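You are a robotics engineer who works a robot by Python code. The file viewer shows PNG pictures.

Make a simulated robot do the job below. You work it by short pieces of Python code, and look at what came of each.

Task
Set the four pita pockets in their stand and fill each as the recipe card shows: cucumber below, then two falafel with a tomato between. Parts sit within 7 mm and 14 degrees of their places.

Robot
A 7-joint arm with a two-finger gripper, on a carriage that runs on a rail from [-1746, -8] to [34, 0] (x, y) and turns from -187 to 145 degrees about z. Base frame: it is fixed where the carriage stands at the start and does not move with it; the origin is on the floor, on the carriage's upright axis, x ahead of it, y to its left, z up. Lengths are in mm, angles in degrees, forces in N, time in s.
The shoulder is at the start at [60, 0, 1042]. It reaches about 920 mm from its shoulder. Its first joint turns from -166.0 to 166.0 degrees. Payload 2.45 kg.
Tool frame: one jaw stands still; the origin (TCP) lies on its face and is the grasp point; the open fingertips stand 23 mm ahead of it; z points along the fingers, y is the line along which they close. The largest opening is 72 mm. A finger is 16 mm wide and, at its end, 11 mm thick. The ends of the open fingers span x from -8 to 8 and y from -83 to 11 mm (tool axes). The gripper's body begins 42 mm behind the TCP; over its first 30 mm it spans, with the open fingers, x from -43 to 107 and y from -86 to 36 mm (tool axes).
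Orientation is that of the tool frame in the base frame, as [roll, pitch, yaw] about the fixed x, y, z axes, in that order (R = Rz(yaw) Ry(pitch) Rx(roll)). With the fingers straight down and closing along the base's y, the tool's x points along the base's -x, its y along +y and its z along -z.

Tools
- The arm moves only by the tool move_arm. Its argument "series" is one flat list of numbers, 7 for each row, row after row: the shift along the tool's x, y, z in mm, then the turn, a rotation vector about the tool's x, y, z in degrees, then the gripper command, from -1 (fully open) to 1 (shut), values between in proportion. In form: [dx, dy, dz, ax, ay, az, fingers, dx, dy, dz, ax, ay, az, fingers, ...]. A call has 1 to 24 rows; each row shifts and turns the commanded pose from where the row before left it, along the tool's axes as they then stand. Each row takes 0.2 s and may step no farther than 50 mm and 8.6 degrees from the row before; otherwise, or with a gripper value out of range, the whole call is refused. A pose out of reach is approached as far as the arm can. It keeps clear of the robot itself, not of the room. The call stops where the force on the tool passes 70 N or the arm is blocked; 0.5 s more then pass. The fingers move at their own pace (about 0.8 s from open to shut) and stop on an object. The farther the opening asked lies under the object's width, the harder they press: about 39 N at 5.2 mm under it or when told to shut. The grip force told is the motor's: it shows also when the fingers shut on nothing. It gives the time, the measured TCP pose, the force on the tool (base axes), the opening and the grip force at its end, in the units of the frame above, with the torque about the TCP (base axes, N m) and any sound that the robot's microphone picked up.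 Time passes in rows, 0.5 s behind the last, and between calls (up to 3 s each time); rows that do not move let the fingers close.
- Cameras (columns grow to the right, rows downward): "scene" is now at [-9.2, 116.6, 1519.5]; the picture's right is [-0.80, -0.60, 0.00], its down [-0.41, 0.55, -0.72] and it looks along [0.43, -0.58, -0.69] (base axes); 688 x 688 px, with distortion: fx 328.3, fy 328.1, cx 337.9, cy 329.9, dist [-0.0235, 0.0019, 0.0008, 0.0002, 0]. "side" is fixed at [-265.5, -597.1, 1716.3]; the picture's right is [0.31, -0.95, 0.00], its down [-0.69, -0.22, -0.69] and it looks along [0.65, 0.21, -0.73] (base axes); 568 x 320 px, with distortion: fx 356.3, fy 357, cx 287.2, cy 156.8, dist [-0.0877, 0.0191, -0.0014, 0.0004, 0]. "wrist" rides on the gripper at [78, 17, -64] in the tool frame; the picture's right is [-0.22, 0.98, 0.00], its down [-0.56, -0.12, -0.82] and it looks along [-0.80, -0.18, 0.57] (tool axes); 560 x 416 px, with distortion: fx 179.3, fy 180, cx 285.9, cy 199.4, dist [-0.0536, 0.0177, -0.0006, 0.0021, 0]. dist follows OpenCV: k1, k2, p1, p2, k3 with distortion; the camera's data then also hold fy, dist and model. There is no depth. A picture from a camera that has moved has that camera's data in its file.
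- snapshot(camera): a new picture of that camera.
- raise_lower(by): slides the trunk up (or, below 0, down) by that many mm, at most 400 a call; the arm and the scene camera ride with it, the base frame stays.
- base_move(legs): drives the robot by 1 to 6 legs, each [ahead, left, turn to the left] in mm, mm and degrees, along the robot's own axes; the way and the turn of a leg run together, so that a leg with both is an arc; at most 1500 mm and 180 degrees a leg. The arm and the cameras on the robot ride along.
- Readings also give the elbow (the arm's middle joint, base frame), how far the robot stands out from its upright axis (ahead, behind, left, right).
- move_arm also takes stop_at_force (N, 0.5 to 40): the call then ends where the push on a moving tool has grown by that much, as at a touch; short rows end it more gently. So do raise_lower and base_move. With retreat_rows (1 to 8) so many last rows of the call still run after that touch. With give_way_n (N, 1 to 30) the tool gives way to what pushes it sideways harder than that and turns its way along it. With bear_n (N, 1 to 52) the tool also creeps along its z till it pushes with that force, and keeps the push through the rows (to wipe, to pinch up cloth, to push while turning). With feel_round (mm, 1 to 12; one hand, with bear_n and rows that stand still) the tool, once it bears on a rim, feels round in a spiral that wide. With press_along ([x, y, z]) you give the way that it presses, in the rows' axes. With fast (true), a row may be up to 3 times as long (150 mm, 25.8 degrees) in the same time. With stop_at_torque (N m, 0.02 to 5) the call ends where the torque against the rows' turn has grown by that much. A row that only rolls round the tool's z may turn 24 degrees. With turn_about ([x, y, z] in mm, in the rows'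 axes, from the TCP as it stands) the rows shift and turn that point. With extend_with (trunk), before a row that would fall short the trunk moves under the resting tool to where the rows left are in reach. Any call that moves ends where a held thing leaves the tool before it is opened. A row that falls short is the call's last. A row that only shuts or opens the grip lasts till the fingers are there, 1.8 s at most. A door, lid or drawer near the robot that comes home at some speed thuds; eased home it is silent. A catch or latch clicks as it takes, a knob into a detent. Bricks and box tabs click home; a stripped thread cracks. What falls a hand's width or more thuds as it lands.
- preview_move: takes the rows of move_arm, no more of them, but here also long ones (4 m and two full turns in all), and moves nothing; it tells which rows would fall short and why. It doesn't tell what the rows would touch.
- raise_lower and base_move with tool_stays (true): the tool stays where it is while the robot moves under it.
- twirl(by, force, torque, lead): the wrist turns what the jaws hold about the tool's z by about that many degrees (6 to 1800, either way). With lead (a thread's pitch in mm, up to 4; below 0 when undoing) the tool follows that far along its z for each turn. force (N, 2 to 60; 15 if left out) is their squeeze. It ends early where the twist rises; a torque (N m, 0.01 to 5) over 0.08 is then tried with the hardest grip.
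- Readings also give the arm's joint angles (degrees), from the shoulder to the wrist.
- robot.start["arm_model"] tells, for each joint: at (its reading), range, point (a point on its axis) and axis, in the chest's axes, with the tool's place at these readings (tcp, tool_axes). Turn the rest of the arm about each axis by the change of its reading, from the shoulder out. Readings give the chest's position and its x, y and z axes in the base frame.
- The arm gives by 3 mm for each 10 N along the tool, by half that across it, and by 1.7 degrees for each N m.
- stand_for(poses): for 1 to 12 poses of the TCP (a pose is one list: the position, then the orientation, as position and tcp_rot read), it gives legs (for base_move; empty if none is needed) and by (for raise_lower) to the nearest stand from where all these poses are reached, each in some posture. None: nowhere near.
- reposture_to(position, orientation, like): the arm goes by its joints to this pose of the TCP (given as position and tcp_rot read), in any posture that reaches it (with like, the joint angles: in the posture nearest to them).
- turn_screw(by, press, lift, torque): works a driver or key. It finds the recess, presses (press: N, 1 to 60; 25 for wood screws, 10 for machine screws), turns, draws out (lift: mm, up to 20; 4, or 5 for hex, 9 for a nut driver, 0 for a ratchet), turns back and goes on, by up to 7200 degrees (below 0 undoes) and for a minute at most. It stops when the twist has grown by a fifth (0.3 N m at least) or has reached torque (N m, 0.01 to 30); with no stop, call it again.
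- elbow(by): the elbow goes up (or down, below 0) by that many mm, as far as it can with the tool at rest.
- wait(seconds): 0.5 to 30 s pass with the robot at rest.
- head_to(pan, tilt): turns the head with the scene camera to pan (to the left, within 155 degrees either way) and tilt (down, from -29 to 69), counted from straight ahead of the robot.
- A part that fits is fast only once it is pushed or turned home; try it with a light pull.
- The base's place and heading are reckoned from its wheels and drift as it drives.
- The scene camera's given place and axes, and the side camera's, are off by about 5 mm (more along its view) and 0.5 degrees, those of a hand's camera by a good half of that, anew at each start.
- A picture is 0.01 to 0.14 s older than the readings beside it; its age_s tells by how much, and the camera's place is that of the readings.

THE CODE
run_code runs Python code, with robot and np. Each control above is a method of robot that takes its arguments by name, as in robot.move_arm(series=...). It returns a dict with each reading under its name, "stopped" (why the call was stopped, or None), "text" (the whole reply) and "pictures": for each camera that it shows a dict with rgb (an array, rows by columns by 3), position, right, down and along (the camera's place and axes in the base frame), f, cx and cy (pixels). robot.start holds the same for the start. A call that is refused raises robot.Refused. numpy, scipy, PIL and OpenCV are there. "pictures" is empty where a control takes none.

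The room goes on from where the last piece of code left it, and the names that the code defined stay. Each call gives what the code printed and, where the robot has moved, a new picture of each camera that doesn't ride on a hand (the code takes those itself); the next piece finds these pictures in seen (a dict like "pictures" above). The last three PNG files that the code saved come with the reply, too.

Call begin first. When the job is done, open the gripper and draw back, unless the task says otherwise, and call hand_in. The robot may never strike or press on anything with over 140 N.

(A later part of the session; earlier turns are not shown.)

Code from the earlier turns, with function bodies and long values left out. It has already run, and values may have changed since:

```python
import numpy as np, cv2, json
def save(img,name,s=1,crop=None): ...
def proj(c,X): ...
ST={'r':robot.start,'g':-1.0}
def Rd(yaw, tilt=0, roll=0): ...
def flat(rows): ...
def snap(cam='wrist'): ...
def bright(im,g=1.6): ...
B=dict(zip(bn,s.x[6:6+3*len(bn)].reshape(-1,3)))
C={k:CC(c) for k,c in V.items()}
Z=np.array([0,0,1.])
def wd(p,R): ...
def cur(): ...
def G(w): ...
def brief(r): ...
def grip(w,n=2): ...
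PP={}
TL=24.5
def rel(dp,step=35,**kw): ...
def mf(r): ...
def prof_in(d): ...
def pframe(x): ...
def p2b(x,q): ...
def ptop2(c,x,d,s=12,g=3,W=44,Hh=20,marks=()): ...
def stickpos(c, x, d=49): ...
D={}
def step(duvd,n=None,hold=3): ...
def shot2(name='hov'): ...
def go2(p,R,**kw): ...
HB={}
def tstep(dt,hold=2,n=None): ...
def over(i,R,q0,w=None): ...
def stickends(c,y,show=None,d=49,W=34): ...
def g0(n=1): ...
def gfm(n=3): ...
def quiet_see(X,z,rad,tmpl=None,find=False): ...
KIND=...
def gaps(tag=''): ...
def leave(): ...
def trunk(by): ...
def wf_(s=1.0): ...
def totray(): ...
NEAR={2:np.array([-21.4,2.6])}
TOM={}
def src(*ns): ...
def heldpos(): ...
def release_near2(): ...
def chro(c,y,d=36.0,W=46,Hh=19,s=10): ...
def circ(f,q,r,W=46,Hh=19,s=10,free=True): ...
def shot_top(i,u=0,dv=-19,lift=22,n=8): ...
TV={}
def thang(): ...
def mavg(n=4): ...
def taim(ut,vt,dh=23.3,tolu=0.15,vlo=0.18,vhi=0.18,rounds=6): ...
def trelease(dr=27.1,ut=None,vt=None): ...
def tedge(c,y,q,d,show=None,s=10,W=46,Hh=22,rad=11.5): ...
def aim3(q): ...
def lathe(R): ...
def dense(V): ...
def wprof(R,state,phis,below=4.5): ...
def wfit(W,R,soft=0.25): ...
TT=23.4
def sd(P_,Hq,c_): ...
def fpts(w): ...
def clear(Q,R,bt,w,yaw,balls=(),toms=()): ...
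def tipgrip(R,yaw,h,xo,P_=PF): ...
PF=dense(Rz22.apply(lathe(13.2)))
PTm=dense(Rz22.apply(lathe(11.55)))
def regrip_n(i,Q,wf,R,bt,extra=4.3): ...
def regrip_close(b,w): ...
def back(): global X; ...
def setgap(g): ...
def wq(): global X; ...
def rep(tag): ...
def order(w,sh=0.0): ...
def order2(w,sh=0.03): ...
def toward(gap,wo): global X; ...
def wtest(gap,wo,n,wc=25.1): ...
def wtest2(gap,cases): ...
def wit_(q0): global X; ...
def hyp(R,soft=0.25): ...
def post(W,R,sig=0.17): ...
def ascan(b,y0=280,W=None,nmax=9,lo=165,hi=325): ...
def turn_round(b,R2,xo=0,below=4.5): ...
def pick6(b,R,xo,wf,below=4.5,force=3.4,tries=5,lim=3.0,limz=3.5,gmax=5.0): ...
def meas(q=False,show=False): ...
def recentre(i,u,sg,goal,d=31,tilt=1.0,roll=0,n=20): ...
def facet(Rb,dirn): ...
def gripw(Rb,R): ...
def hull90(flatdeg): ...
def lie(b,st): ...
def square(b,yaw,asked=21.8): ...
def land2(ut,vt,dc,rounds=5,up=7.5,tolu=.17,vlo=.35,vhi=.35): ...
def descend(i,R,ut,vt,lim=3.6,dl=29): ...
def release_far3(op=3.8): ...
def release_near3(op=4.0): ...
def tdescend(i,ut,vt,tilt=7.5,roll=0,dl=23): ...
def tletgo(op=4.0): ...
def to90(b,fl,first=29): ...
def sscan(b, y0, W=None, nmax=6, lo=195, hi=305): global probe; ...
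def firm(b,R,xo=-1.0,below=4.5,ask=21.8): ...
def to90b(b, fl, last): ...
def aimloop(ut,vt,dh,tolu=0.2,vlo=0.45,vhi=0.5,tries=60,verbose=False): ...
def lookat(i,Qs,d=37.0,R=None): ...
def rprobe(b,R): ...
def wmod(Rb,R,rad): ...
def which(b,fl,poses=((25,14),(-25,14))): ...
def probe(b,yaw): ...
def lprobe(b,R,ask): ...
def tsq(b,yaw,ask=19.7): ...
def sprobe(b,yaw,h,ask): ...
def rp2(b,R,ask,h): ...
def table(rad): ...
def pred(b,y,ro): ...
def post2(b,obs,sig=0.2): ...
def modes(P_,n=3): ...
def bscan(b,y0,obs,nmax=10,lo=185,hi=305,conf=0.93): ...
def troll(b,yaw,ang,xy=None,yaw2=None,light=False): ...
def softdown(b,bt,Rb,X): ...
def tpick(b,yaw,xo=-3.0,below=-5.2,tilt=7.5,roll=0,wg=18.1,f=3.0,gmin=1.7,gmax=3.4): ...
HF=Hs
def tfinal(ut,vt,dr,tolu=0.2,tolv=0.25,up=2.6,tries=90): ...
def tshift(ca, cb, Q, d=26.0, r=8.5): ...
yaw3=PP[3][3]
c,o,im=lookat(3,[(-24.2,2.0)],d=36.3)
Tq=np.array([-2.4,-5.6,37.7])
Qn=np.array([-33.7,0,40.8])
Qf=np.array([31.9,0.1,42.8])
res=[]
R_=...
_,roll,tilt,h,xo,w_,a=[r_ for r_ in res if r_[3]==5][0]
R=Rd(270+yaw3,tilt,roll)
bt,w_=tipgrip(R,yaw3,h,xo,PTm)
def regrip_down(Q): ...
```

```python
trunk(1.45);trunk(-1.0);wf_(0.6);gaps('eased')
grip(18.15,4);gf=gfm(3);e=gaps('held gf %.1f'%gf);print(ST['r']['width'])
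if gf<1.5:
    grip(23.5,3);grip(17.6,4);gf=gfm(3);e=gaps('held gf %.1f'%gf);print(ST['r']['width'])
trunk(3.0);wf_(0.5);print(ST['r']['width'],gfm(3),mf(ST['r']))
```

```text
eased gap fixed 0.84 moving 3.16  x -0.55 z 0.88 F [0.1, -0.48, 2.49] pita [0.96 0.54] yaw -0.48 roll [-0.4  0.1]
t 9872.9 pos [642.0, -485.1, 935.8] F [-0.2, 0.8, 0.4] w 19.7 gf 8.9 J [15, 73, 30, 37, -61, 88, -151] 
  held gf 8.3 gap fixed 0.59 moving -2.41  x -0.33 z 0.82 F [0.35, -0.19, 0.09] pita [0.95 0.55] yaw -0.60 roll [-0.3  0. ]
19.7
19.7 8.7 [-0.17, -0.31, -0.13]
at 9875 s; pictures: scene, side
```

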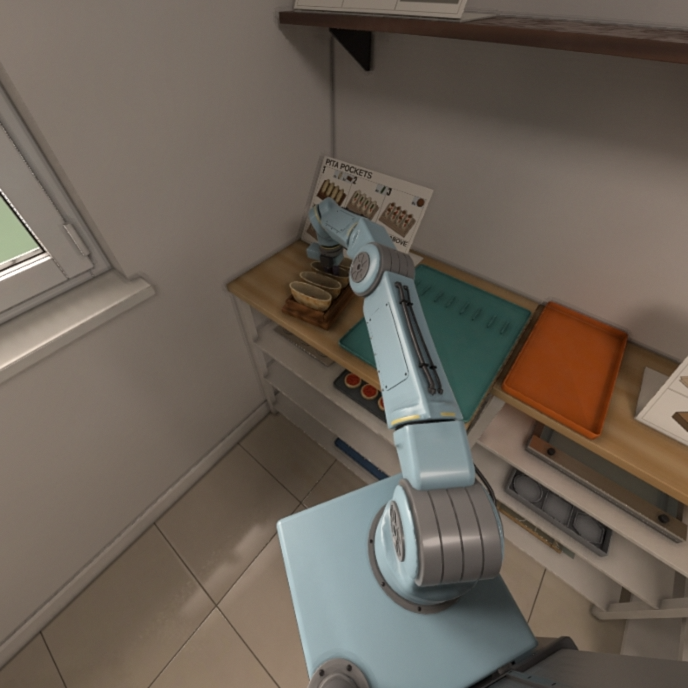

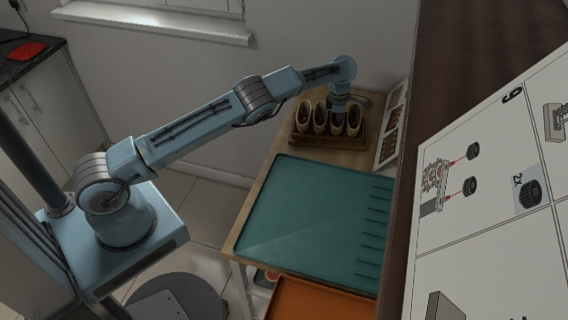

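```python
HB['bt']=HB['bt']+[-0.3,0,0.3];HB['w']=19.5;Rt3=R.copy()
trunk(min(15,ST['r']['trunk travel left (down, up)'][1]-0.5));meas();step([0,1.5,-18],n=4,hold=1);meas();leave();brief(ST['r']);assert ST['r']['width']>18.5
del TOM[3];HB['b']='t4';KIND['t']['z']=875.0
totray();trunk(ST['r']['trunk travel left (down, up)'][1]-16)
def softdown(b,bt,Rb,X,lift=10):
    K=KIND[b[0]];go2(X+lift*Z-Rb@bt,Rb);go2(X+4*Z-Rb@bt,Rb,step=4);wf_(0.5)
    for k in range(9):
        trunk(-1.0);wf_(0.6)
        if mf(ST['r'])[2]>0.4 and mf(wf_(0.8))[2]>0.4:break
    ca=quiet_see(X,K['z'],K['rad'],find=True);F=mf(ST['r'])
    ST['g']=G(K['flat']+4.5);g0(4);cb=quiet_see(ca['Y'],K['z'],K['rad'],find=True);tstep([0,1.5,0]);ST['g']=G(K['wo']);g0(3);c=quiet_see(cb['Y'],K['z'],K['rad']);B[b]=c['Y'];print('down',k,F,ca['q'].round(1),'opened',cb['q'].round(1),'set',(c['Y']-ca['Y']).round(1))
    return np.linalg.norm(c['Y']-ca['Y'])
Rb=Rd(277.5,tilt,roll);X_=np.array([350,-410,875.0]);go2(X_+100*Z-Rb@HB['bt'],Rb)
print(softdown('t4',HB['bt'],Rb,X_))
Wt={y_:sprobe('t4',y_,11.35,20.2) for y_ in (255,300)}; print(Wt)
```

```text
ball [-3.63 -5.75 19.15] F [0, 0, 0] pita [0.89 0.52] yaw -0.51 roll [-0.5  0.1]
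  ball [-3.59 -3.89  0.98] F [0, 0, 0] pita [0.88 0.54] yaw -0.60 roll [-0.3  0.1]
t 9878.9 pos [644.7, -482.7, 1007.5] F [0.9, -0.5, 0.2] w 19.7 gf 8.4 J [14, 69, 28, 33, -61, 95, -156] 
down 4 [0.01, -0.12, 2.23] [-2.4 -9.6 27.9] opened [ -2.5 -10.3  27.8] set [0.2 0.1 0. ]
0.2629237949215874
  yaw 255.0 gf 2.9 by force 20.59 read 21.4 y before, held, after -11.8 -10.8 -10.9
  yaw 300.0 gf 3.1 by force 20.61 read 21.0 y before, held, after -11.4 -10.7 -10.7
{255: np.float64(20.94333333333333), 300: np.float64(20.756666666666664)}
at 9913 s; pictures: scene, side
```

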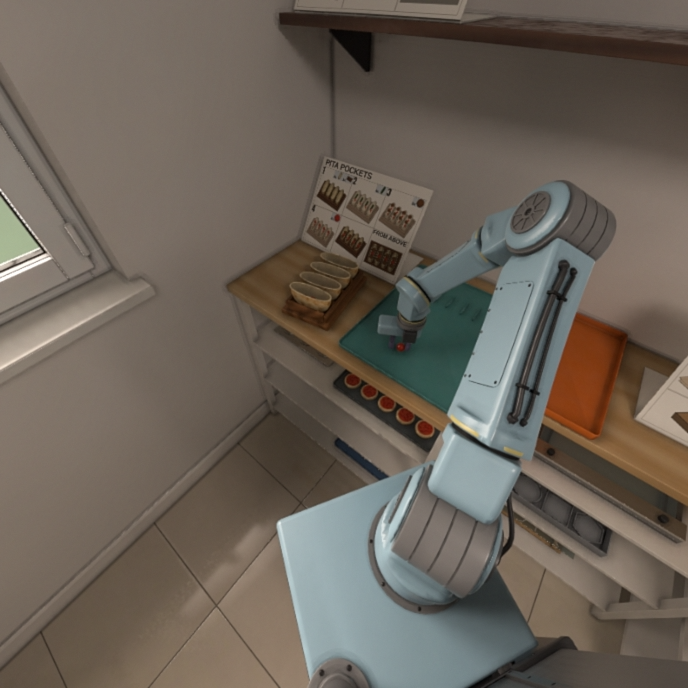

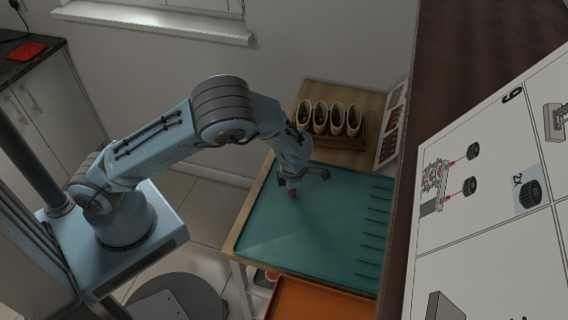

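```python
am=robot.start['arm_model'];print({k:v for k,v in am.items() if k!='joints'})
tp=np.array(am['tcp']);TA=np.array(am['tool_axes'])
for j in am['joints'][4:]: print(j,(TA@(np.array(j['point'])-tp)).round(1),(TA@np.array(j['axis'])).round(2))
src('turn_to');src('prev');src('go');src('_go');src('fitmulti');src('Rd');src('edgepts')
```

```text
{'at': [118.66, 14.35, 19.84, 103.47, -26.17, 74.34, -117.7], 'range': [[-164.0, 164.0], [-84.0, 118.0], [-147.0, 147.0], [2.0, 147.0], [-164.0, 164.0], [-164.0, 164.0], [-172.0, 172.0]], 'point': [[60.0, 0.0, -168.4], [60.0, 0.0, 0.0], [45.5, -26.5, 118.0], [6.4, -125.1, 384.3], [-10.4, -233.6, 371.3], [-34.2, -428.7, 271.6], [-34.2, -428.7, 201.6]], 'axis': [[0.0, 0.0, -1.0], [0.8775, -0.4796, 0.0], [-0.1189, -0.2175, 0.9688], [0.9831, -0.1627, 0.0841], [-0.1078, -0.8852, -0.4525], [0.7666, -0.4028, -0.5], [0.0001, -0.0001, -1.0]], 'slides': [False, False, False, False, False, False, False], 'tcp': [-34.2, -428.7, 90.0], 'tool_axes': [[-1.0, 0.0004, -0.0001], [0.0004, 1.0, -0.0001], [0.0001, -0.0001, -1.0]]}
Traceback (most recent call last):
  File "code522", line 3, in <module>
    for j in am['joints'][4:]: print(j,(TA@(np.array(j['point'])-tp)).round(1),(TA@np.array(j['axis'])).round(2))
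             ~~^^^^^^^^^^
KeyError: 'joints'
at 9913 s; pictures: none, as the robot has not moved
```

```python
rel(50*Z,q=True)
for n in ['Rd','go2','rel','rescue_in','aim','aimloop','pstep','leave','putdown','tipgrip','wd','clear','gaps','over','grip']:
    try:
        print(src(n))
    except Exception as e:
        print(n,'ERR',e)
```

```text
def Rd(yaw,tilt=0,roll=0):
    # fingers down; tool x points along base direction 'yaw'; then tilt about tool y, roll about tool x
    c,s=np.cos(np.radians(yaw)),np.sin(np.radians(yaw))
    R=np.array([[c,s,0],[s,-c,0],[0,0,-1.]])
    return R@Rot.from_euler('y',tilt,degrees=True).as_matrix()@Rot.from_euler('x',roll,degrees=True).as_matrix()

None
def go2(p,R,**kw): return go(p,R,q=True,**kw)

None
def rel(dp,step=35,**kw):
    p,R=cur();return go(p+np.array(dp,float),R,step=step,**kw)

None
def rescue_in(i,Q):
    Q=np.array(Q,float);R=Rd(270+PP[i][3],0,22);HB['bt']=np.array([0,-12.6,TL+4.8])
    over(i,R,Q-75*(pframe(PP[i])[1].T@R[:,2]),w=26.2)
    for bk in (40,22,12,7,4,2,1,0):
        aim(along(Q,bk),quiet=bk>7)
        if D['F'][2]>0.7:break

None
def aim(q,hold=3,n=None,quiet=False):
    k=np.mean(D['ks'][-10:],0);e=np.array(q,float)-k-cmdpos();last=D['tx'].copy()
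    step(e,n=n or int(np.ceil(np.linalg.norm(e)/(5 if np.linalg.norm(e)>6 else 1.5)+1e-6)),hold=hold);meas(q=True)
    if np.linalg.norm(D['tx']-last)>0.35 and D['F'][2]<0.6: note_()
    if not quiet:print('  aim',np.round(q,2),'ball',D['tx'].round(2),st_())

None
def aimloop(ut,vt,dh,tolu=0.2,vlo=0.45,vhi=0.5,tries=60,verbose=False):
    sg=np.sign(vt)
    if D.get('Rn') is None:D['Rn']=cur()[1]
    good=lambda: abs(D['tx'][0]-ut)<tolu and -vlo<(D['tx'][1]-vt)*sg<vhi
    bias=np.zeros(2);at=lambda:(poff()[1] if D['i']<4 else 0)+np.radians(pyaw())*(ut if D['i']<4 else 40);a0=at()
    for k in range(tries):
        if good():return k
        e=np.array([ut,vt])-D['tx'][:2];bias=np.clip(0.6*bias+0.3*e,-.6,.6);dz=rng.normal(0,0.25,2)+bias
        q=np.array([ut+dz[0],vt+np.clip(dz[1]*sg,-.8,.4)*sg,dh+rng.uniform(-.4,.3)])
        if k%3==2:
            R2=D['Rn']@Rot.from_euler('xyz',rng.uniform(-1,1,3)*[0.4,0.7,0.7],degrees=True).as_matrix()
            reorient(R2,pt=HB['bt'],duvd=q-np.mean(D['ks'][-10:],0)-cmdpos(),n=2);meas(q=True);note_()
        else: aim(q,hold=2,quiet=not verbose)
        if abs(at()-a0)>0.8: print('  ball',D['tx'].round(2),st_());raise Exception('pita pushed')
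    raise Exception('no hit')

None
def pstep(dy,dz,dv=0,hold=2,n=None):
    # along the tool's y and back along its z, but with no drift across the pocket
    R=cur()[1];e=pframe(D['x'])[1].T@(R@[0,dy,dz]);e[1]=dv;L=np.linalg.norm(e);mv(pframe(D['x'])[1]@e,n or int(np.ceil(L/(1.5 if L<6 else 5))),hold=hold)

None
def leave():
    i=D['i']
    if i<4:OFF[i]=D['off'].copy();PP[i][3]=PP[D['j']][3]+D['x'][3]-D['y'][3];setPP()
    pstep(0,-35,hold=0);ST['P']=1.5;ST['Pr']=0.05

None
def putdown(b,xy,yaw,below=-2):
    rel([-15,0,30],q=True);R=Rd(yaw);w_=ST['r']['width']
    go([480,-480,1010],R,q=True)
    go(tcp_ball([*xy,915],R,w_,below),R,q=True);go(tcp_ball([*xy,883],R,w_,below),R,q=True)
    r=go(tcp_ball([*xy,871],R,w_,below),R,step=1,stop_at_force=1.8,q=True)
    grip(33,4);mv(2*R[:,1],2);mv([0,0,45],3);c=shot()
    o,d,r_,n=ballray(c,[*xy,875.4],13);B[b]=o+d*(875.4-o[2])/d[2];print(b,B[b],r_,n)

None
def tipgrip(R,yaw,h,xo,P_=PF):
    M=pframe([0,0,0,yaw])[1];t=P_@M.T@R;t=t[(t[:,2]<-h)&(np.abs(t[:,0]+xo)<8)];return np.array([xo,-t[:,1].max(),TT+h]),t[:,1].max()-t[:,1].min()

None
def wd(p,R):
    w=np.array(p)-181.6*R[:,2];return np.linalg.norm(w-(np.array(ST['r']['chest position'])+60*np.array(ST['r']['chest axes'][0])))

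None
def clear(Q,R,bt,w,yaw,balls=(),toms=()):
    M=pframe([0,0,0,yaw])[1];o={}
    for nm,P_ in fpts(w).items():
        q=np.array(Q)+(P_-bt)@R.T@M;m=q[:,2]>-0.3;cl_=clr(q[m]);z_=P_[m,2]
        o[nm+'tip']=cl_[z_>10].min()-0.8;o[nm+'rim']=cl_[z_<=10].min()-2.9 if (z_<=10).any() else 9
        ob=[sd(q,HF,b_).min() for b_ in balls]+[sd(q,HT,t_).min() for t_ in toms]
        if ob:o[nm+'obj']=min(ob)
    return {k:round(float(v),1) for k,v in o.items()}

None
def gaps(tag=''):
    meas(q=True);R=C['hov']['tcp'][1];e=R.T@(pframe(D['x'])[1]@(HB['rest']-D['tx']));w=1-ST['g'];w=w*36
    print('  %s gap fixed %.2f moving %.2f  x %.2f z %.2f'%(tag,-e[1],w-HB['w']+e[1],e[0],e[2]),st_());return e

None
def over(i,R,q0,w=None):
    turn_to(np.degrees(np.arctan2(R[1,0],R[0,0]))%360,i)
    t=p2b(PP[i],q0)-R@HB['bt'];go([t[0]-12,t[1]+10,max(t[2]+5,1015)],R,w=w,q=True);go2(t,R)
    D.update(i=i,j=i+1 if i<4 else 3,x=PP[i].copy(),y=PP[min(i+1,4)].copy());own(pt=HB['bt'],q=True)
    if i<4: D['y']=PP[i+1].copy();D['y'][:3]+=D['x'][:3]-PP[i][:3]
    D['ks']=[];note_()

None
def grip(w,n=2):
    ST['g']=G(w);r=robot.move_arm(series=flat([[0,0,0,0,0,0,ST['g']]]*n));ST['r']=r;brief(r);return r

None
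at 9914 s; pictures: scene, side
```

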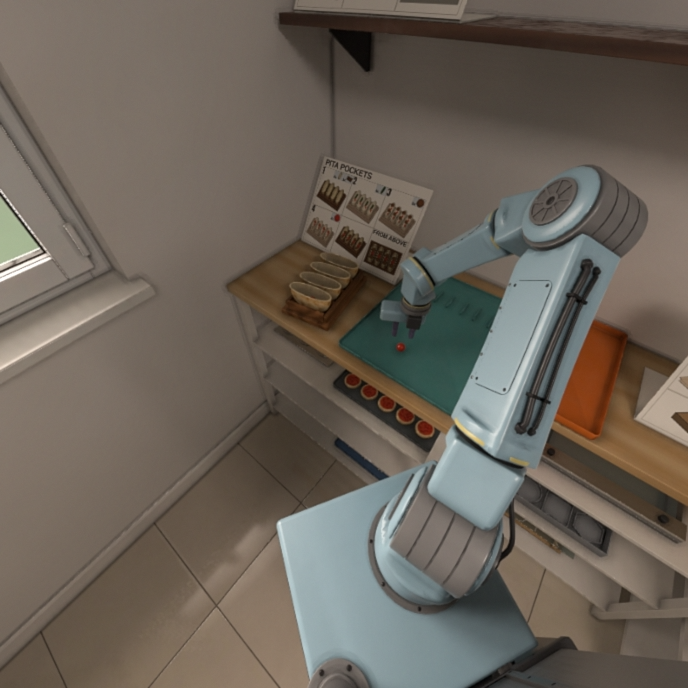

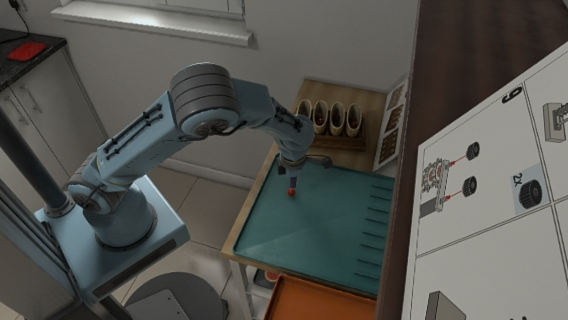

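```python
print([ (d,np.round(prof_in(np.array([d])),1).ravel().tolist()) for d in (0,5,10,15,20,25,30,35,40,45,50,55,60)])
go2([330,-330,1080],Rd(300));grip(26.2,4)
c=snap();im=cv2.resize(bright(c['rgb'],1.5),None,fx=2,fy=2,interpolation=cv2.INTER_CUBIC);save(im,'w.png')
s=robot.snapshot(camera='scene')['pictures']['scene']
p,R=cur();q=proj(s,p[None])[0];print(q)
x0,y0=int(q[0])-70,int(q[1])-90
save(cv2.resize(bright(s['rgb'],1.3)[y0:y0+140,x0:x0+140],None,fx=6,fy=6,interpolation=cv2.INTER_CUBIC),'s.png')
```

```text
[(0, [64.1, 20.4]), (5, [63.9, 20.3]), (10, [63.4, 20.2]), (15, [62.6, 19.9]), (20, [61.4, 19.6]), (25, [59.9, 19.1]), (30, [57.9, 18.5]), (35, [55.5, 17.8]), (40, [52.6, 16.9]), (45, [49.2, 15.9]), (50, [45.0, 14.7]), (55, [39.8, 13.2]), (60, [33.4, 11.5])]
t 9916.3 pos [330.6, -326.3, 1083.1] F [1.1, -0.2, 0.3] w 26.1 gf 0.1 J [67, 23, 59, 122, -41, 57, -157] 
[401.02 310.6 ]
at 9916 s; pictures: scene, side, w.png, s.png
```

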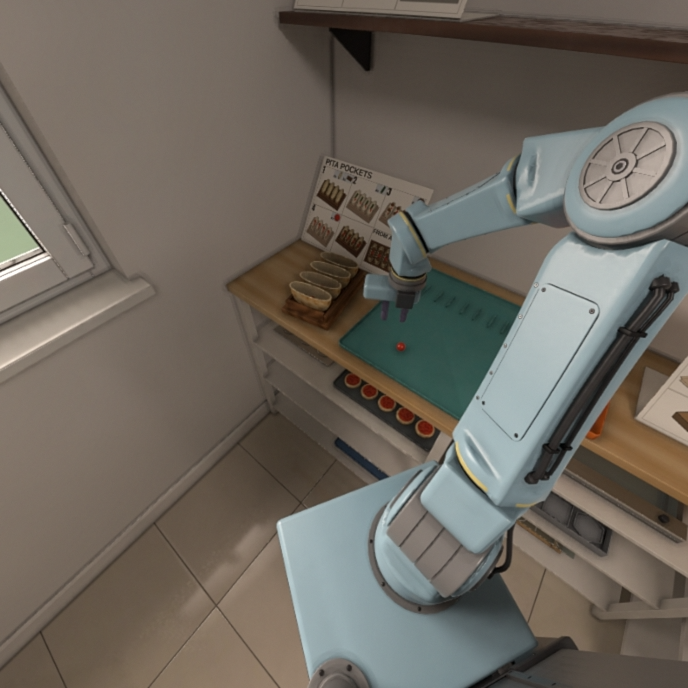

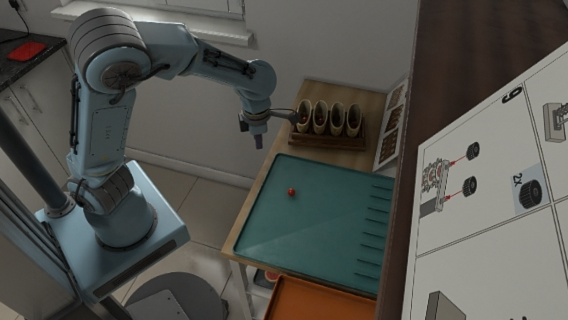

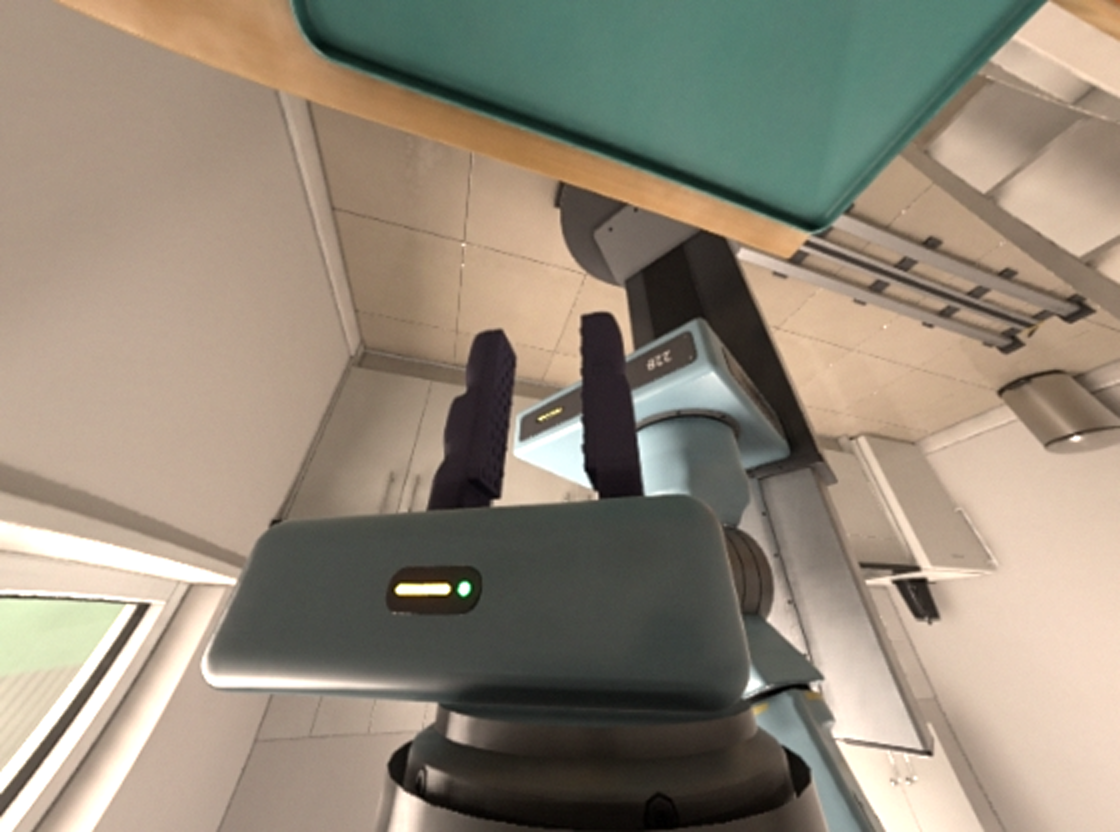

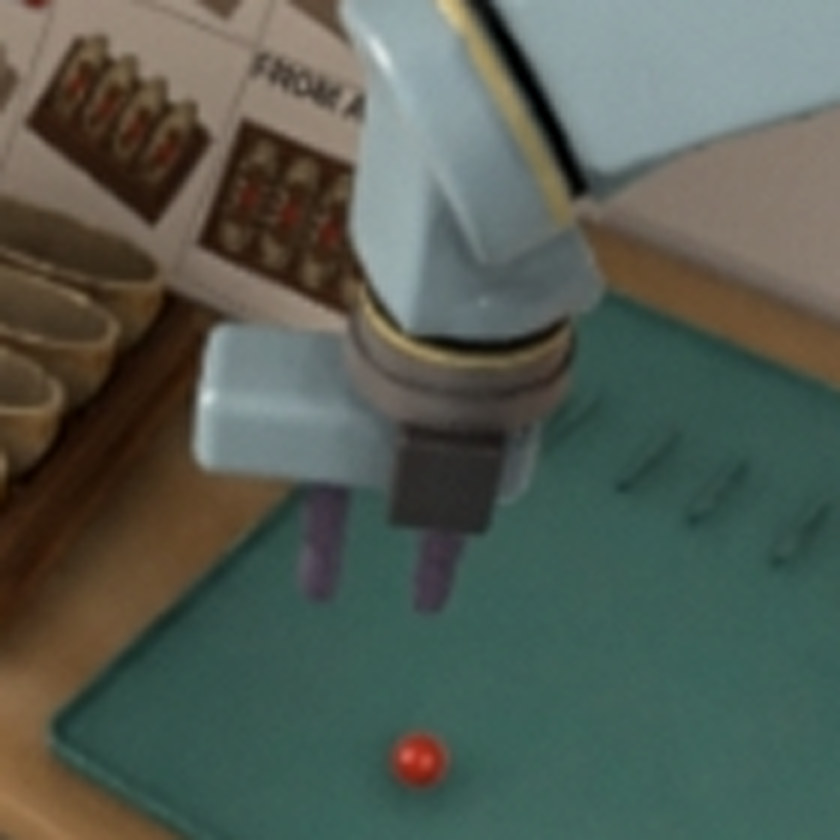

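```python
c=shot2();p,R=c['tcp']
def tool2px(P): return proj(c,p+np.atleast_2d(P)@R.T)
im=cv2.resize(bright(c['rgb'],1.8),None,fx=2,fy=2,interpolation=cv2.INTER_CUBIC)
for xh,col in ((18,(255,0,0)),(24,(0,255,0))):
    for z in (-42,-75):
        for y in np.linspace(-86,36,25):
            q=tool2px([xh,y,z])[0];cv2.circle(im,(int(q[0]*2+.5),int(q[1]*2+.5)),1,col,-1)
    for y in (-86,36):
        for z in np.linspace(-42,-75,12):
            q=tool2px([xh,y,z])[0];cv2.circle(im,(int(q[0]*2+.5),int(q[1]*2+.5)),1,col,-1)
for nm,P_ in fpts(26.2).items():
    for q in tool2px(P_[P_[:,0]==8]): cv2.circle(im,(int(q[0]*2+.5),int(q[1]*2+.5)),1,(255,255,0),-1)
save(im[250:780,150:850],'w.png')
print(PF.shape,HF.shape)
```

```text
(3450, 3) (92, 4)
at 9916 s; pictures: w.png
```

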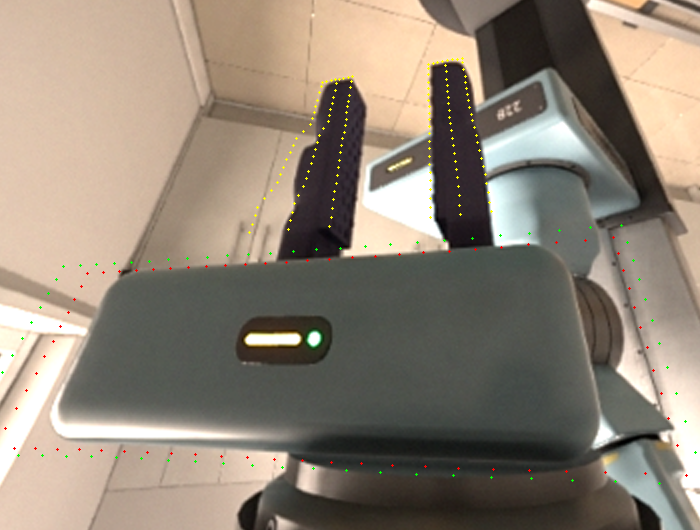

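```python
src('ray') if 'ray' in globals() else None
from scipy.optimize import least_squares
pts=np.array([(52,420),(75,355),(100,295),(112,276),(200,266),(350,257),(520,244),(560,255),(580,300),(598,400),(70,438),(130,443)],float)
px=(pts+[150,250]+0.5)/2-0.5
K=np.array([[c['f'],0,c['cx']],[0,c.get('fy',c['f']),c['cy']],[0,0,1]]);un=cv2.undistortPoints(px[:,None],K,np.array(c['dist']))[:,0]
dirs=(un[:,:1]*np.array(c['right'])+un[:,1:]*np.array(c['down'])+np.array(c['along']))@R;dirs/=np.linalg.norm(dirs,axis=1)[:,None];o=R.T@(np.array(c['position'])-p);print(o)
ts=np.arange(30,160,0.25)
def sdbox(P,x):
    xh,y0,y1,z1,r=x;cen=np.array([0,(y0+y1)/2,(-42+z1)/2]);hs=np.array([xh,(y1-y0)/2,(-42-z1)/2])-r
    q=np.abs(P-cen)-hs;return np.linalg.norm(np.maximum(q,0),axis=-1)+np.minimum(q.max(-1),0)-r
f=lambda x:np.array([sdbox(o+ts[:,None]*d,x).min() for d in dirs])
r=least_squares(f,[18,-80,30,-74,4]);print(r.x.round(1),r.fun.round(2))
```

```text
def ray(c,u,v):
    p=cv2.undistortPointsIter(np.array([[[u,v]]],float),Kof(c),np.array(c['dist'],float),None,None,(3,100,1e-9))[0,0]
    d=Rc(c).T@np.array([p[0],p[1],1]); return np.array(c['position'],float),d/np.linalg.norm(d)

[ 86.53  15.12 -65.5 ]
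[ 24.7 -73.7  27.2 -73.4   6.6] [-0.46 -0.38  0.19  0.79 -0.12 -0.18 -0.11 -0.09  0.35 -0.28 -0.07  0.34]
at 9916 s; pictures: none, as the robot has not moved
```

```python
def rimpts(i):
    t=np.linspace(0,2*np.pi,240);e=2/2.35;L=[]
    for a,b in ((64.1,20.4),(67.1,23.4)):
        L.append(np.c_[a*np.sign(np.cos(t))*np.abs(np.cos(t))**e,b*np.sign(np.sin(t))*np.abs(np.sin(t))**e,0*t])
    o_,M=pframe(PP[i]);return o_+np.vstack(L)@M.T
RIM=np.vstack([rimpts(i) for i in (2,3,4)])
def house(p,R):
    q=(RIM-p)@R;return round(float(sdbox(q,[25,-77,30,-74,0.01]).min()),1),round(float(sdbox(q,[24.7,-74,27.2,-74,6]).min()),1)
for Q in ([-33.7,0,40.8],[-32.3,0,42.5]):
  for roll in (-16,-18,-20,-22):
    for tilt in (4,6,8):
        R=Rd(270+PP[3][3],tilt,roll);best=None
        for xo in (0,-1,-2):
            bt=np.array([xo,-12.6,TT+4.5]);o_=clear(Q,R,bt,26.2,PP[3][3]);m=min(o_.values())
            if best is None or m>best[0]:best=(m,xo,o_,bt)
        p=p2b(PP[3],Q)-R@best[3];print(Q[0],roll,tilt,best[1],best[2],'house',house(p,R),'wd',round(wd(p,R)))
R=Rd(270+PP[3][3],0,22);bt=np.array([0,-12.6,TL+4.8]);print('far',clear([32.5,0,42.8],R,bt,26.2,PP[3][3]),house(p2b(PP[3],[32.5,0,42.8])-R@bt,R))
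```

```text
-33.7 -16 4 -1 {'fixtip': -1.4, 'fixrim': 0.5, 'movtip': 6.2, 'movrim': 7.2} house (7.5, 9.6) wd 723
-33.7 -16 6 -2 {'fixtip': -1.6, 'fixrim': 0.7, 'movtip': 5.2, 'movrim': 6.7} house (7.0, 9.0) wd 718
-33.7 -16 8 -2 {'fixtip': -1.3, 'fixrim': -0.1, 'movtip': 5.3, 'movrim': 5.5} house (6.5, 8.5) wd 713
-33.7 -18 4 -1 {'fixtip': -1.1, 'fixrim': 1.0, 'movtip': 5.9, 'movrim': 7.0} house (4.7, 7.0) wd 728
-33.7 -18 6 -2 {'fixtip': -1.2, 'fixrim': 1.1, 'movtip': 5.0, 'movrim': 6.4} house (4.2, 6.4) wd 723
-33.7 -18 8 -2 {'fixtip': -1.1, 'fixrim': 0.3, 'movtip': 5.0, 'movrim': 5.3} house (3.7, 5.9) wd 718
-33.7 -20 4 -1 {'fixtip': -0.4, 'fixrim': 1.4, 'movtip': 5.7, 'movrim': 6.8} house (1.8, 4.3) wd 732
-33.7 -20 6 -2 {'fixtip': -0.5, 'fixrim': 1.5, 'movtip': 4.7, 'movrim': 6.2} house (1.3, 3.8) wd 728
-33.7 -20 8 -2 {'fixtip': -0.3, 'fixrim': 0.7, 'movtip': 4.7, 'movrim': 5.1} house (0.9, 3.3) wd 723
-33.7 -22 4 -1 {'fixtip': 0.1, 'fixrim': 1.7, 'movtip': 5.4, 'movrim': 6.6} house (-0.7, 1.6) wd 737
-33.7 -22 6 -2 {'fixtip': -0.1, 'fixrim': 1.8, 'movtip': 4.4, 'movrim': 6.0} house (-1.1, 1.1) wd 733
-33.7 -22 8 -2 {'fixtip': 0.0, 'fixrim': 1.0, 'movtip': 4.4, 'movrim': 5.3} house (-1.5, 0.6) wd 728
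-32.3 -16 4 -1 {'fixtip': -1.0, 'fixrim': 0.9, 'movtip': 5.8, 'movrim': 7.0} house (5.8, 7.9) wd 724
-32.3 -16 6 -2 {'fixtip': -1.2, 'fixrim': 1.1, 'movtip': 4.9, 'movrim': 6.5} house (5.3, 7.4) wd 719
-32.3 -16 8 -2 {'fixtip': -1.1, 'fixrim': 0.3, 'movtip': 4.9, 'movrim': 5.1} house (4.9, 6.9) wd 714
-32.3 -18 4 -1 {'fixtip': -0.5, 'fixrim': 1.3, 'movtip': 5.6, 'movrim': 6.8} house (3.0, 5.3) wd 728
-32.3 -18 6 -2 {'fixtip': -0.5, 'fixrim': 1.4, 'movtip': 4.6, 'movrim': 6.2} house (2.6, 4.8) wd 724
-32.3 -18 8 -2 {'fixtip': -0.4, 'fixrim': 0.7, 'movtip': 4.6, 'movrim': 4.9} house (2.2, 4.3) wd 719
-32.3 -20 4 -1 {'fixtip': 0.0, 'fixrim': 1.7, 'movtip': 5.3, 'movrim': 6.5} house (0.1, 2.7) wd 733
-32.3 -20 6 -2 {'fixtip': -0.2, 'fixrim': 1.8, 'movtip': 4.4, 'movrim': 5.9} house (-0.2, 2.2) wd 729
-32.3 -20 8 -2 {'fixtip': 0.0, 'fixrim': 1.0, 'movtip': 4.4, 'movrim': 5.0} house (-0.4, 1.7) wd 724
-32.3 -22 4 -1 {'fixtip': 0.5, 'fixrim': 2.1, 'movtip': 5.0, 'movrim': 6.3} house (-2.1, -0.0) wd 738
-32.3 -22 6 -2 {'fixtip': 0.3, 'fixrim': 2.2, 'movtip': 4.0, 'movrim': 5.7} house (-2.5, -0.6) wd 734
-32.3 -22 8 -2 {'fixtip': 0.4, 'fixrim': 1.3, 'movtip': 4.0, 'movrim': 5.1} house (-2.9, -1.0) wd 729
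far {'fixtip': 6.5, 'fixrim': 6.9, 'movtip': 0.5, 'movrim': 2.7} (7.4, 10.2)
at 9916 s; pictures: none, as the robot has not moved
```

```python
R=Rd(270+PP[3][3],7.5,0)
go2([480,-450,1030],R)
c=shot_top(3,n=6);f=chro(c,c['y'],d=41.5)[0]
print([circ(f,Q,13.2) for Q in ([-33.7,0],[31.9,0])],stickends(c,c['y']),stickpos(c,c['y']))
save(ptop2(c,c['y'],41.5,s=8,marks=[(-33.7,0,13.2),(31.9,0,13.2)]),'top.png')
```

```text
.92,  -3.48],
       [-45.93,  -4.44],
       [-45.95,  -5.45],
       [-45.98,  -6.53],
       [-46.  ,  -7.69],
       [-43.65,  -7.25],
       [-44.42,  -9.02],
       [-43.69,  -9.68],
       [-42.99, -10.36],
       [-42.24, -10.99],
       [-41.62, -11.81],
       [-40.47, -11.82],
       [-39.71, -12.45],
       [-38.64, -12.38],
       [-37.73, -12.61],
       [-36.81, -12.76],
       [-35.01, -13.18],
       [-34.08, -13.05],
       [-33.16, -13.15],
       [-32.1 , -14.38],
       [-31.28, -13.25],
       [-30.38, -12.96],
       [-29.45, -12.8 ],
       [-28.79, -11.92],
       [-27.97, -11.55],
       [-27.37, -10.78],
       [-26.8 , -10.07],
       [-25.92,  -9.81],
       [-25.39,  -9.1 ],
       [-24.7 ,  -8.57],
       [-24.04,  -7.99],
       [-22.29,  -8.19],
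       [-22.85,  -6.69],
       [-21.44,  -6.44],
       [-21.38,  -5.41],
       [-21.12,  -4.51],
       [-20.93,  -3.6 ],
       [-20.51,  -2.74],
       [-20.45,  -1.81],
       [-20.25,  -0.89]])), (array([31.21,  0.3 , 13.43]), array([[ 45.85,   0.22],
       [ 45.82,   1.23],
       [ 45.81,   2.25],
       [ 45.83,   3.3 ],
       [ 44.04,   3.86],
       [ 44.04,   4.84],
       [ 43.5 ,   5.63],
       [ 43.01,   6.42],
       [ 40.99,   9.53],
       [ 40.45,  10.33],
       [ 39.91,  11.17],
       [ 39.46,  12.24],
       [ 38.35,  12.34],
       [ 36.75,  11.27],
       [ 36.15,  12.09],
       [ 35.43,  12.77],
       [ 34.64,  13.41],
       [ 33.7 ,  13.51],
       [ 32.6 ,  12.05],
       [ 31.81,  13.21],
       [ 30.85,  14.71],
       [ 29.98,  13.25],
       [ 29.11,  12.92],
       [ 28.02,  13.61],
       [ 27.15,  13.15],
       [ 26.37,  12.55],
       [ 25.74,  11.72],
       [ 24.8 ,  11.56],
       [ 23.92,  11.25],
       [ 22.99,   9.51],
       [ 22.15,   9.11],
       [ 21.81,   7.15],
       [ 20.58,   6.95],
       [ 18.55,   7.03],
       [ 18.86,   4.77],
       [ 17.7 ,   4.13],
       [ 17.46,   3.17],
       [ 17.79,   2.13],
       [ 17.29,   1.2 ],
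       [ 17.15,   0.22],
       [ 17.39,  -0.76],
       [ 17.49,  -1.73],
       [ 17.66,  -2.69],
       [ 17.8 ,  -3.67],
       [ 18.1 ,  -4.6 ],
       [ 18.2 ,  -5.64],
       [ 19.35,  -6.17],
       [ 20.02,  -9.29],
       [ 22.07,  -8.74],
       [ 22.66,  -9.44],
       [ 23.84,  -9.39],
       [ 24.42, -10.06],
       [ 24.3 , -11.99],
       [ 26.23, -10.3 ],
       [ 26.33, -12.21],
       [ 27.15, -12.72],
       [ 28.06, -12.98],
       [ 29.03, -12.98],
       [ 29.97, -12.91],
       [ 30.89, -12.97],
       [ 31.81, -12.87],
       [ 32.69, -12.51],
       [ 33.59, -12.49],
       [ 34.6 , -12.78],
       [ 35.46, -12.43],
       [ 36.26, -11.93],
       [ 37.1 , -11.56],
       [ 38.1 , -11.47],
       [ 38.85, -10.89],
       [ 39.11,  -9.71],
       [ 39.85,  -9.22],
       [ 41.63,  -7.25],
       [ 42.96,  -4.95],
       [ 43.76,  -4.3 ],
       [ 44.33,  -3.5 ],
       [ 45.81,  -1.81],
       [ 45.82,  -0.79]]))] (array([-21.2 ,  18.3 ,  -1.45]), array([11.79, 11.64, 11.59, 11.54, 11.26, 11.29, 11.11, 10.89, 10.83, 10.89, 10.67, 10.57, 10.56, 10.6 , 10.47, 10.5 , 10.53, 10.56, 10.59, 10.63, 10.66,
       10.76, 10.94, 10.94, 10.94, 10.9 , 10.9 , 10.81, 10.77, 10.7 , 10.41, 10.27, 10.19,  9.94,  9.71,  9.63,  9.5 ,  9.17,  9.03,  8.91,  8.59,  8.4 ,
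        8.29,  8.2 ,  8.09,  8.06,  8.09,  8.04,  8.16,  8.33,  8.5 ,  8.74,  8.91,  9.11,  9.3 ,  9.41,  9.59,  9.76, 10.03, 10.24, 10.5 , 10.71, 10.87,
       11.07, 11.27, 11.47, 11.57, 11.66, 11.76, 11.8 , 11.79, 11.71, 11.56, 11.4 , 11.26, 11.09, 10.74, 10.29,  9.91,  9.57,  9.13,  8.91,  8.5 ,  8.19,
        7.93,  7.46,  7.17,  6.79,  6.46,  6.27,  5.91,  5.69,  5.53,  5.46,  5.36,  5.24,  5.21,  5.17,  5.19,  5.21,  5.27,  5.33,  5.53,  5.77,  5.89,
        5.99,  6.04,  6.1 ,  6.2 ,  6.29,  6.31,  6.34,  6.31,  6.16,  6.1 ,  5.97,  5.84,  5.76,  5.49,  5.2 ,  4.86,  4.39,  4.09,  3.54,  3.27,  2.66,
        2.43,  2.24,  2.19,  2.11,  2.16,  2.27,  2.37,  2.49,  2.53,  2.57,  2.6 ,  2.64,  2.73,  2.76,  2.77,  2.8 ,  2.81,  2.93,  3.06,  3.1 ,  3.19,
        3.26,  3.37,  3.63,  3.74,  3.96,  4.13,  4.23,  4.4 ,  4.51,  4.57,  4.64,  4.79,  5.01,  5.13,  5.2 ,  5.33,  5.47,  5.7 ,  6.  ,  6.16,  6.27,
        6.4 ,  6.53,  6.59,  6.76,  6.79,  6.84,  6.91,  6.97,  7.01,  7.03,  7.1 ,  7.14,  7.2 ,  7.24,  7.39,  7.44,  7.66,  7.79,  7.9 ,  7.93,  8.  ,
        8.07,  8.14,  8.16,  8.17,  8.19,  8.17,  8.27,  8.36,  8.44,  8.54,  8.61,  8.76,  8.87,  9.01,  9.04,  9.07,  9.11,  9.2 ,  9.2 ,  9.33,  9.34,
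        9.31,  9.33,  9.44,  9.56,  9.79,  9.81,  9.91, 10.01, 10.14, 10.27, 10.36, 10.43, 10.44, 10.5 , 10.59, 10.67, 10.76, 10.76, 10.81, 10.8 , 10.87,
       10.9 , 10.9 , 10.94, 10.99, 11.04, 11.13, 11.17, 11.29, 11.43, 11.46, 11.49, 11.53, 11.56, 11.53, 11.64, 11.73, 11.79, 11.73, 11.74, 11.77, 11.87,
       11.9 , 11.89, 11.91, 11.93, 12.04, 12.16, 12.37, 12.49, 12.67, 12.87, 12.93, 13.  , 13.1 , 13.1 , 13.1 , 13.14, 13.16, 13.17, 13.23, 13.27, 13.24,
       13.24, 13.19, 13.04, 13.01, 13.03, 12.99, 12.97, 12.91, 12.89, 12.86, 12.83, 12.83, 12.8 , 12.8 , 12.74, 12.64, 12.67, 12.6 , 12.53, 12.49, 12.4 ,
       12.3 , 12.24, 12.2 , 12.13, 12.1 , 12.1 , 12.13, 12.16, 12.19, 12.2 , 12.17, 12.19, 12.16, 12.1 , 12.11, 12.14, 12.14, 12.13, 12.17, 12.17, 12.2 ,
       12.19, 12.14, 12.14, 12.16, 12.17, 12.19, 12.19, 12.19, 12.17, 12.14, 12.13, 12.11, 12.1 , 12.13, 12.17, 12.2 , 12.2 , 12.29, 12.46, 12.5 , 12.57,
       12.61, 12.64, 12.63, 12.63, 12.63, 12.53, 12.51, 12.46, 12.44, 12.44, 12.46, 12.47, 12.51, 12.51, 12.6 , 12.57, 12.59, 12.53, 12.51, 12.5 , 12.5 ,
       12.5 , 12.5 , 12.51, 12.57, 12.57, 12.59, 12.6 , 12.51, 12.47, 12.47, 12.43, 12.46, 12.5 , 12.56, 12.61, 12.63, 12.66, 12.66, 12.66, 12.64, 12.61,
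       12.56, 12.5 , 12.43, 12.41, 12.4 , 12.47, 12.41, 12.34, 12.33, 12.33, 12.19, 12.1 , 12.03, 12.  , 11.99, 11.89, 11.79, 11.8 , 11.77, 11.77, 11.73,
       11.57, 11.6 , 11.66, 11.7 , 11.69, 11.53, 11.49, 11.41, 11.31, 11.17, 11.11, 11.  , 10.8 , 10.73, 10.51, 10.43, 10.27, 10.14, 10.06,  9.94,  9.79,
        9.67,  9.57,  9.37,  9.3 ,  9.2 ,  9.14,  9.06,  8.93,  8.77,  8.77,  8.83,  8.79,  8.77,  8.77,  8.73,  8.66,  8.61,  8.53,  8.37,  8.26,  8.21,
        8.2 ,  8.2 ,  8.2 ,  8.26,  8.26,  8.21,  8.14,  8.14,  8.13,  8.11,  8.1 ,  8.04,  8.  ,  7.97,  8.  ,  8.  ,  8.01,  8.  ,  7.99,  7.94,  7.93,
        7.89,  7.71,  7.56,  7.5 ,  7.43,  7.33,  7.21,  7.19,  7.2 ,  7.16,  7.13,  7.1 ,  7.07,  7.04,  7.  ,  6.91,  6.83,  6.77,  6.69,  6.51,  6.37,
        6.3 ,  6.17,  5.9 ,  5.73,  5.64,  5.59,  5.49,  5.09,  4.87,  4.74,  4.61,  4.46,  4.39,  4.3 ,  4.14,  4.01,  3.87,  3.74,  3.74,  3.8 ,  3.81,
        3.76,  3.67,  3.57,  3.46,  3.44,  3.43,  3.36,  3.2 ,  3.06,  2.97,  2.84,  2.53,  2.36,  2.21,  2.01,  1.91,  1.77,  1.7 ,  1.61,  1.56,  1.66,
        1.8 ,  1.94,  2.16,  2.33,  2.61,  2.91,  3.29,  3.7 ,  4.06,  4.5 ,  4.8 ,  5.1 ,  5.3 ,  5.66,  5.8 ,  5.81,  5.83,  5.84,  5.83,  5.83,  5.83,
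        5.81,  5.76,  5.8 ,  5.8 ,  5.84,  5.83,  5.8 ,  5.9 ,  5.97,  6.03,  6.06,  6.13,  6.23,  6.31,  6.34,  6.39,  6.4 ,  6.46,  6.51,  6.6 ,  6.67,
        6.74,  6.9 ,  6.97,  7.01,  7.01,  7.  ,  7.11,  7.13,  7.1 ,  7.09,  7.13,  7.1 ,  7.13,  7.21,  7.3 ,  7.31,  7.3 ,  7.24,  7.34,  7.36,  7.36,
        7.36,  7.4 ,  7.46,  7.6 ,  7.8 ,  7.86,  7.96,  8.14,  8.2 ,  8.39,  8.46,  8.61,  8.7 ,  8.77,  8.86,  8.94,  9.04,  9.04,  9.03,  9.09,  9.1 ,
        9.13,  9.11,  9.  ,  8.94,  8.86,  8.77,  8.73,  8.66,  8.63,  8.59,  8.59,  8.61,  8.61,  8.63,  8.7 ,  8.81,  9.  ,  9.04,  9.09,  9.21,  9.34,
        9.5 ,  9.57,  9.69,  9.77,  9.94, 10.11, 10.11, 10.1 , 10.13, 10.1 , 10.04, 10.  ,  9.96,  9.89,  9.87,  9.86,  9.84,  9.84,  9.83,  9.81,  9.83,
        9.96,  9.99, 10.03,  9.99, 10.  , 10.09, 10.13, 10.13, 10.2 , 10.21, 10.23, 10.27, 10.34, 10.31, 10.29, 10.34, 10.41, 10.49, 10.56, 10.64, 10.67,
       10.79, 10.9 , 11.07, 11.09, 11.21, 11.31, 11.34, 11.41])) [-1.5 -0.6 39.4 14. ]
at 9922 s; pictures: scene, side, top.png
```

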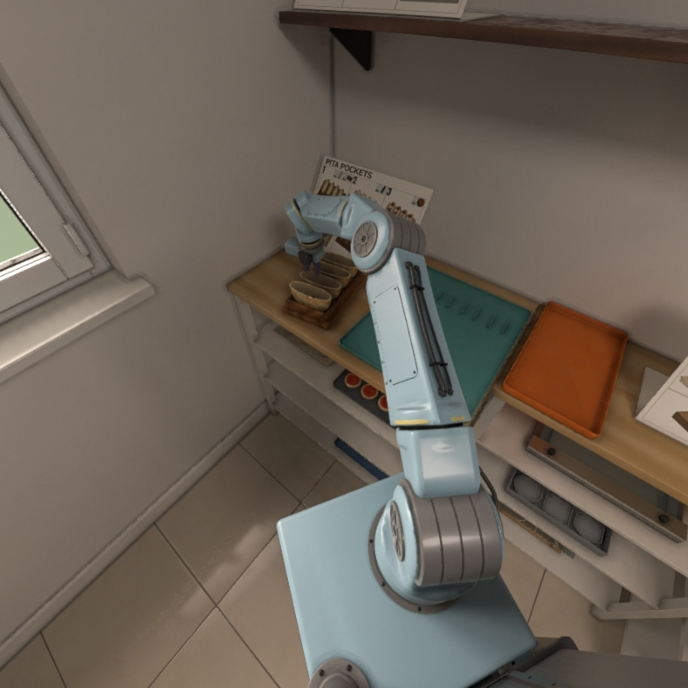

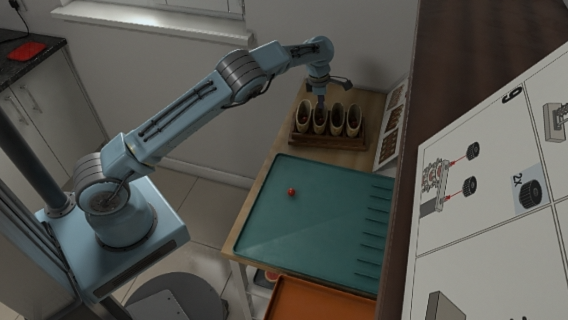

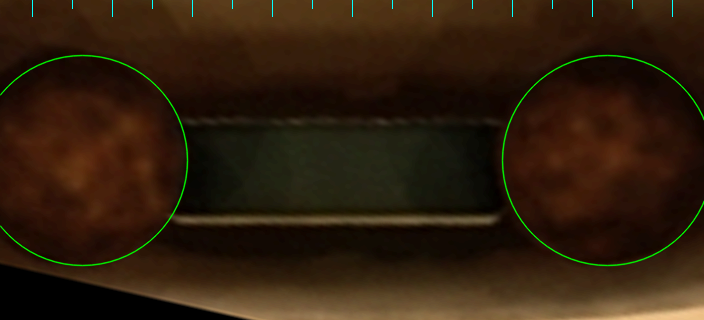

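```python
Qn=np.array([-33.7,0,40.8])
R=Rd(270+PP[3][3],5.5,-20);HB['bt']=np.array([-1.3,-12.4,TT+4.5])
pathn=lambda bk:Qn+[min(bk,20)*0.17,bk*0.06,-bk]
for bk in (72,40,20,0):
    p=p2b(PP[3],pathn(bk))-R@HB['bt'];print(bk,round(wd(p,R)),house(p,R),clear(pathn(bk),R,HB['bt'],27,PP[3][3]) if bk<30 else '')
rel([-10,10,25],q=True)
over(3,R,pathn(72),w=27)
meas()
print(ST['r']['text'])
```

```text
72 733 (72.8, 76.0) 
40 732 (41.5, 44.0) 
20 731 (21.5, 24.0) {'fixtip': 3.6, 'fixrim': 5.1, 'movtip': 9.8, 'movrim': 7.5}
0 729 (1.3, 3.9) {'fixtip': -0.3, 'fixrim': 1.1, 'movtip': 5.3, 'movrim': 6.1}
  ball [-29.36   5.75 -30.92] F [0, 0, 0] pita [0.98 0.54] yaw -0.47 roll [-0.3 -0. ]
time: 9924.7
position: [620.1, -474.0, 1005.4]
tcp_rot: [159.8, -5.6, -79.9]
wrist_force: [-0.3, 0.1, -0.4]
moment: [-0.05, 0.01, -0.03]
width: 26.7
grasp_force: 0.0
joint angles: [8.2, 75.6, 27.1, 18.9, -86.2, 123.4, -173.5]
elbow: [405.9, -268.9, 1156.0]
joints allow a turn about the tool's z of: [350.0, 0.0]
trunk travel left (down, up): [-569.0, 21.0]
robot x, y, heading: [29.8, -2.4, -30.3]
stands out: [853.0, 1767.0, 223.0, 1124.0]
chest position: [31.5, 0.1, 1087.6]
chest axes: [[0.8605, -0.5095, -0.0001], [0.5095, 0.8605, 0.0], [0.0001, 0.0, 1.0]]
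head pan, tilt: [-20.0, 48.0]
at 9925 s; pictures: scene, side
```

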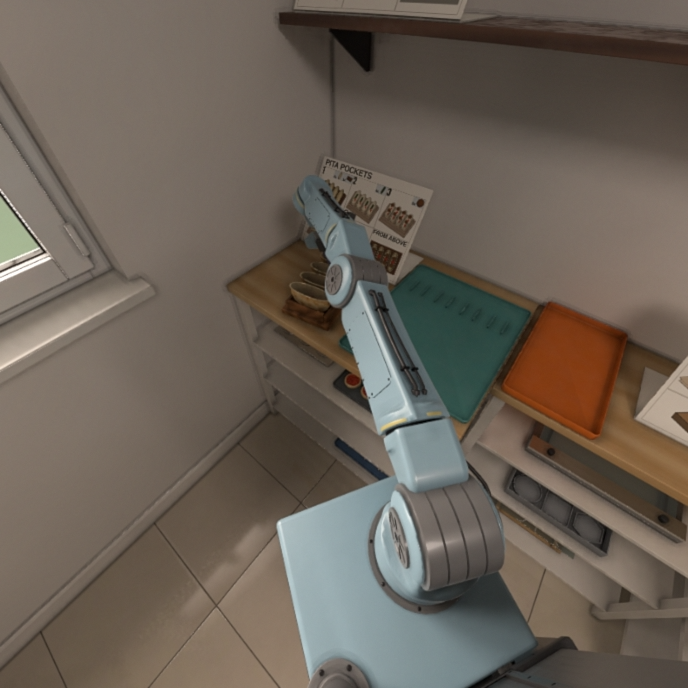

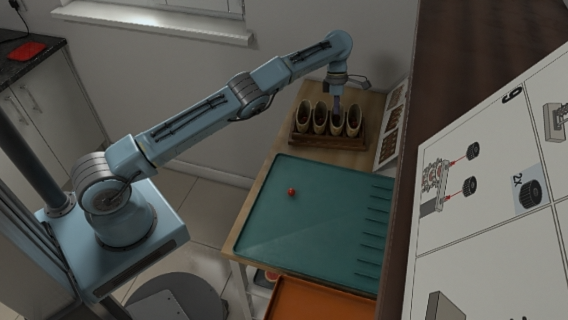

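```python
p,R=cur();M=pframe(PP[3])[1];rows=[];qa=pathn(72)
for bk in (60,50,40,30,20,12,7,4,0,-2):
    qb=pathn(bk);rows.append(list(R.T@(M@(qb-qa)))+[0,0,0,ST['g']]);qa=qb
print(robot.preview_move(series=flat(rows))['text'])
print([(j['range']) for j in robot.start['arm_model']['joints']] if 'joints' in robot.start['arm_model'] else robot.start['arm_model'])
```

```text
every row is in reach
{'at': [118.66, 14.35, 19.84, 103.47, -26.17, 74.34, -117.7], 'range': [[-164.0, 164.0], [-84.0, 118.0], [-147.0, 147.0], [2.0, 147.0], [-164.0, 164.0], [-164.0, 164.0], [-172.0, 172.0]], 'point': [[60.0, 0.0, -168.4], [60.0, 0.0, 0.0], [45.5, -26.5, 118.0], [6.4, -125.1, 384.3], [-10.4, -233.6, 371.3], [-34.2, -428.7, 271.6], [-34.2, -428.7, 201.6]], 'axis': [[0.0, 0.0, -1.0], [0.8775, -0.4796, 0.0], [-0.1189, -0.2175, 0.9688], [0.9831, -0.1627, 0.0841], [-0.1078, -0.8852, -0.4525], [0.7666, -0.4028, -0.5], [0.0001, -0.0001, -1.0]], 'slides': [False, False, False, False, False, False, False], 'tcp': [-34.2, -428.7, 90.0], 'tool_axes': [[-1.0, 0.0004, -0.0001], [0.0004, 1.0, -0.0001], [0.0001, -0.0001, -1.0]]}
at 9925 s; pictures: scene, side
```

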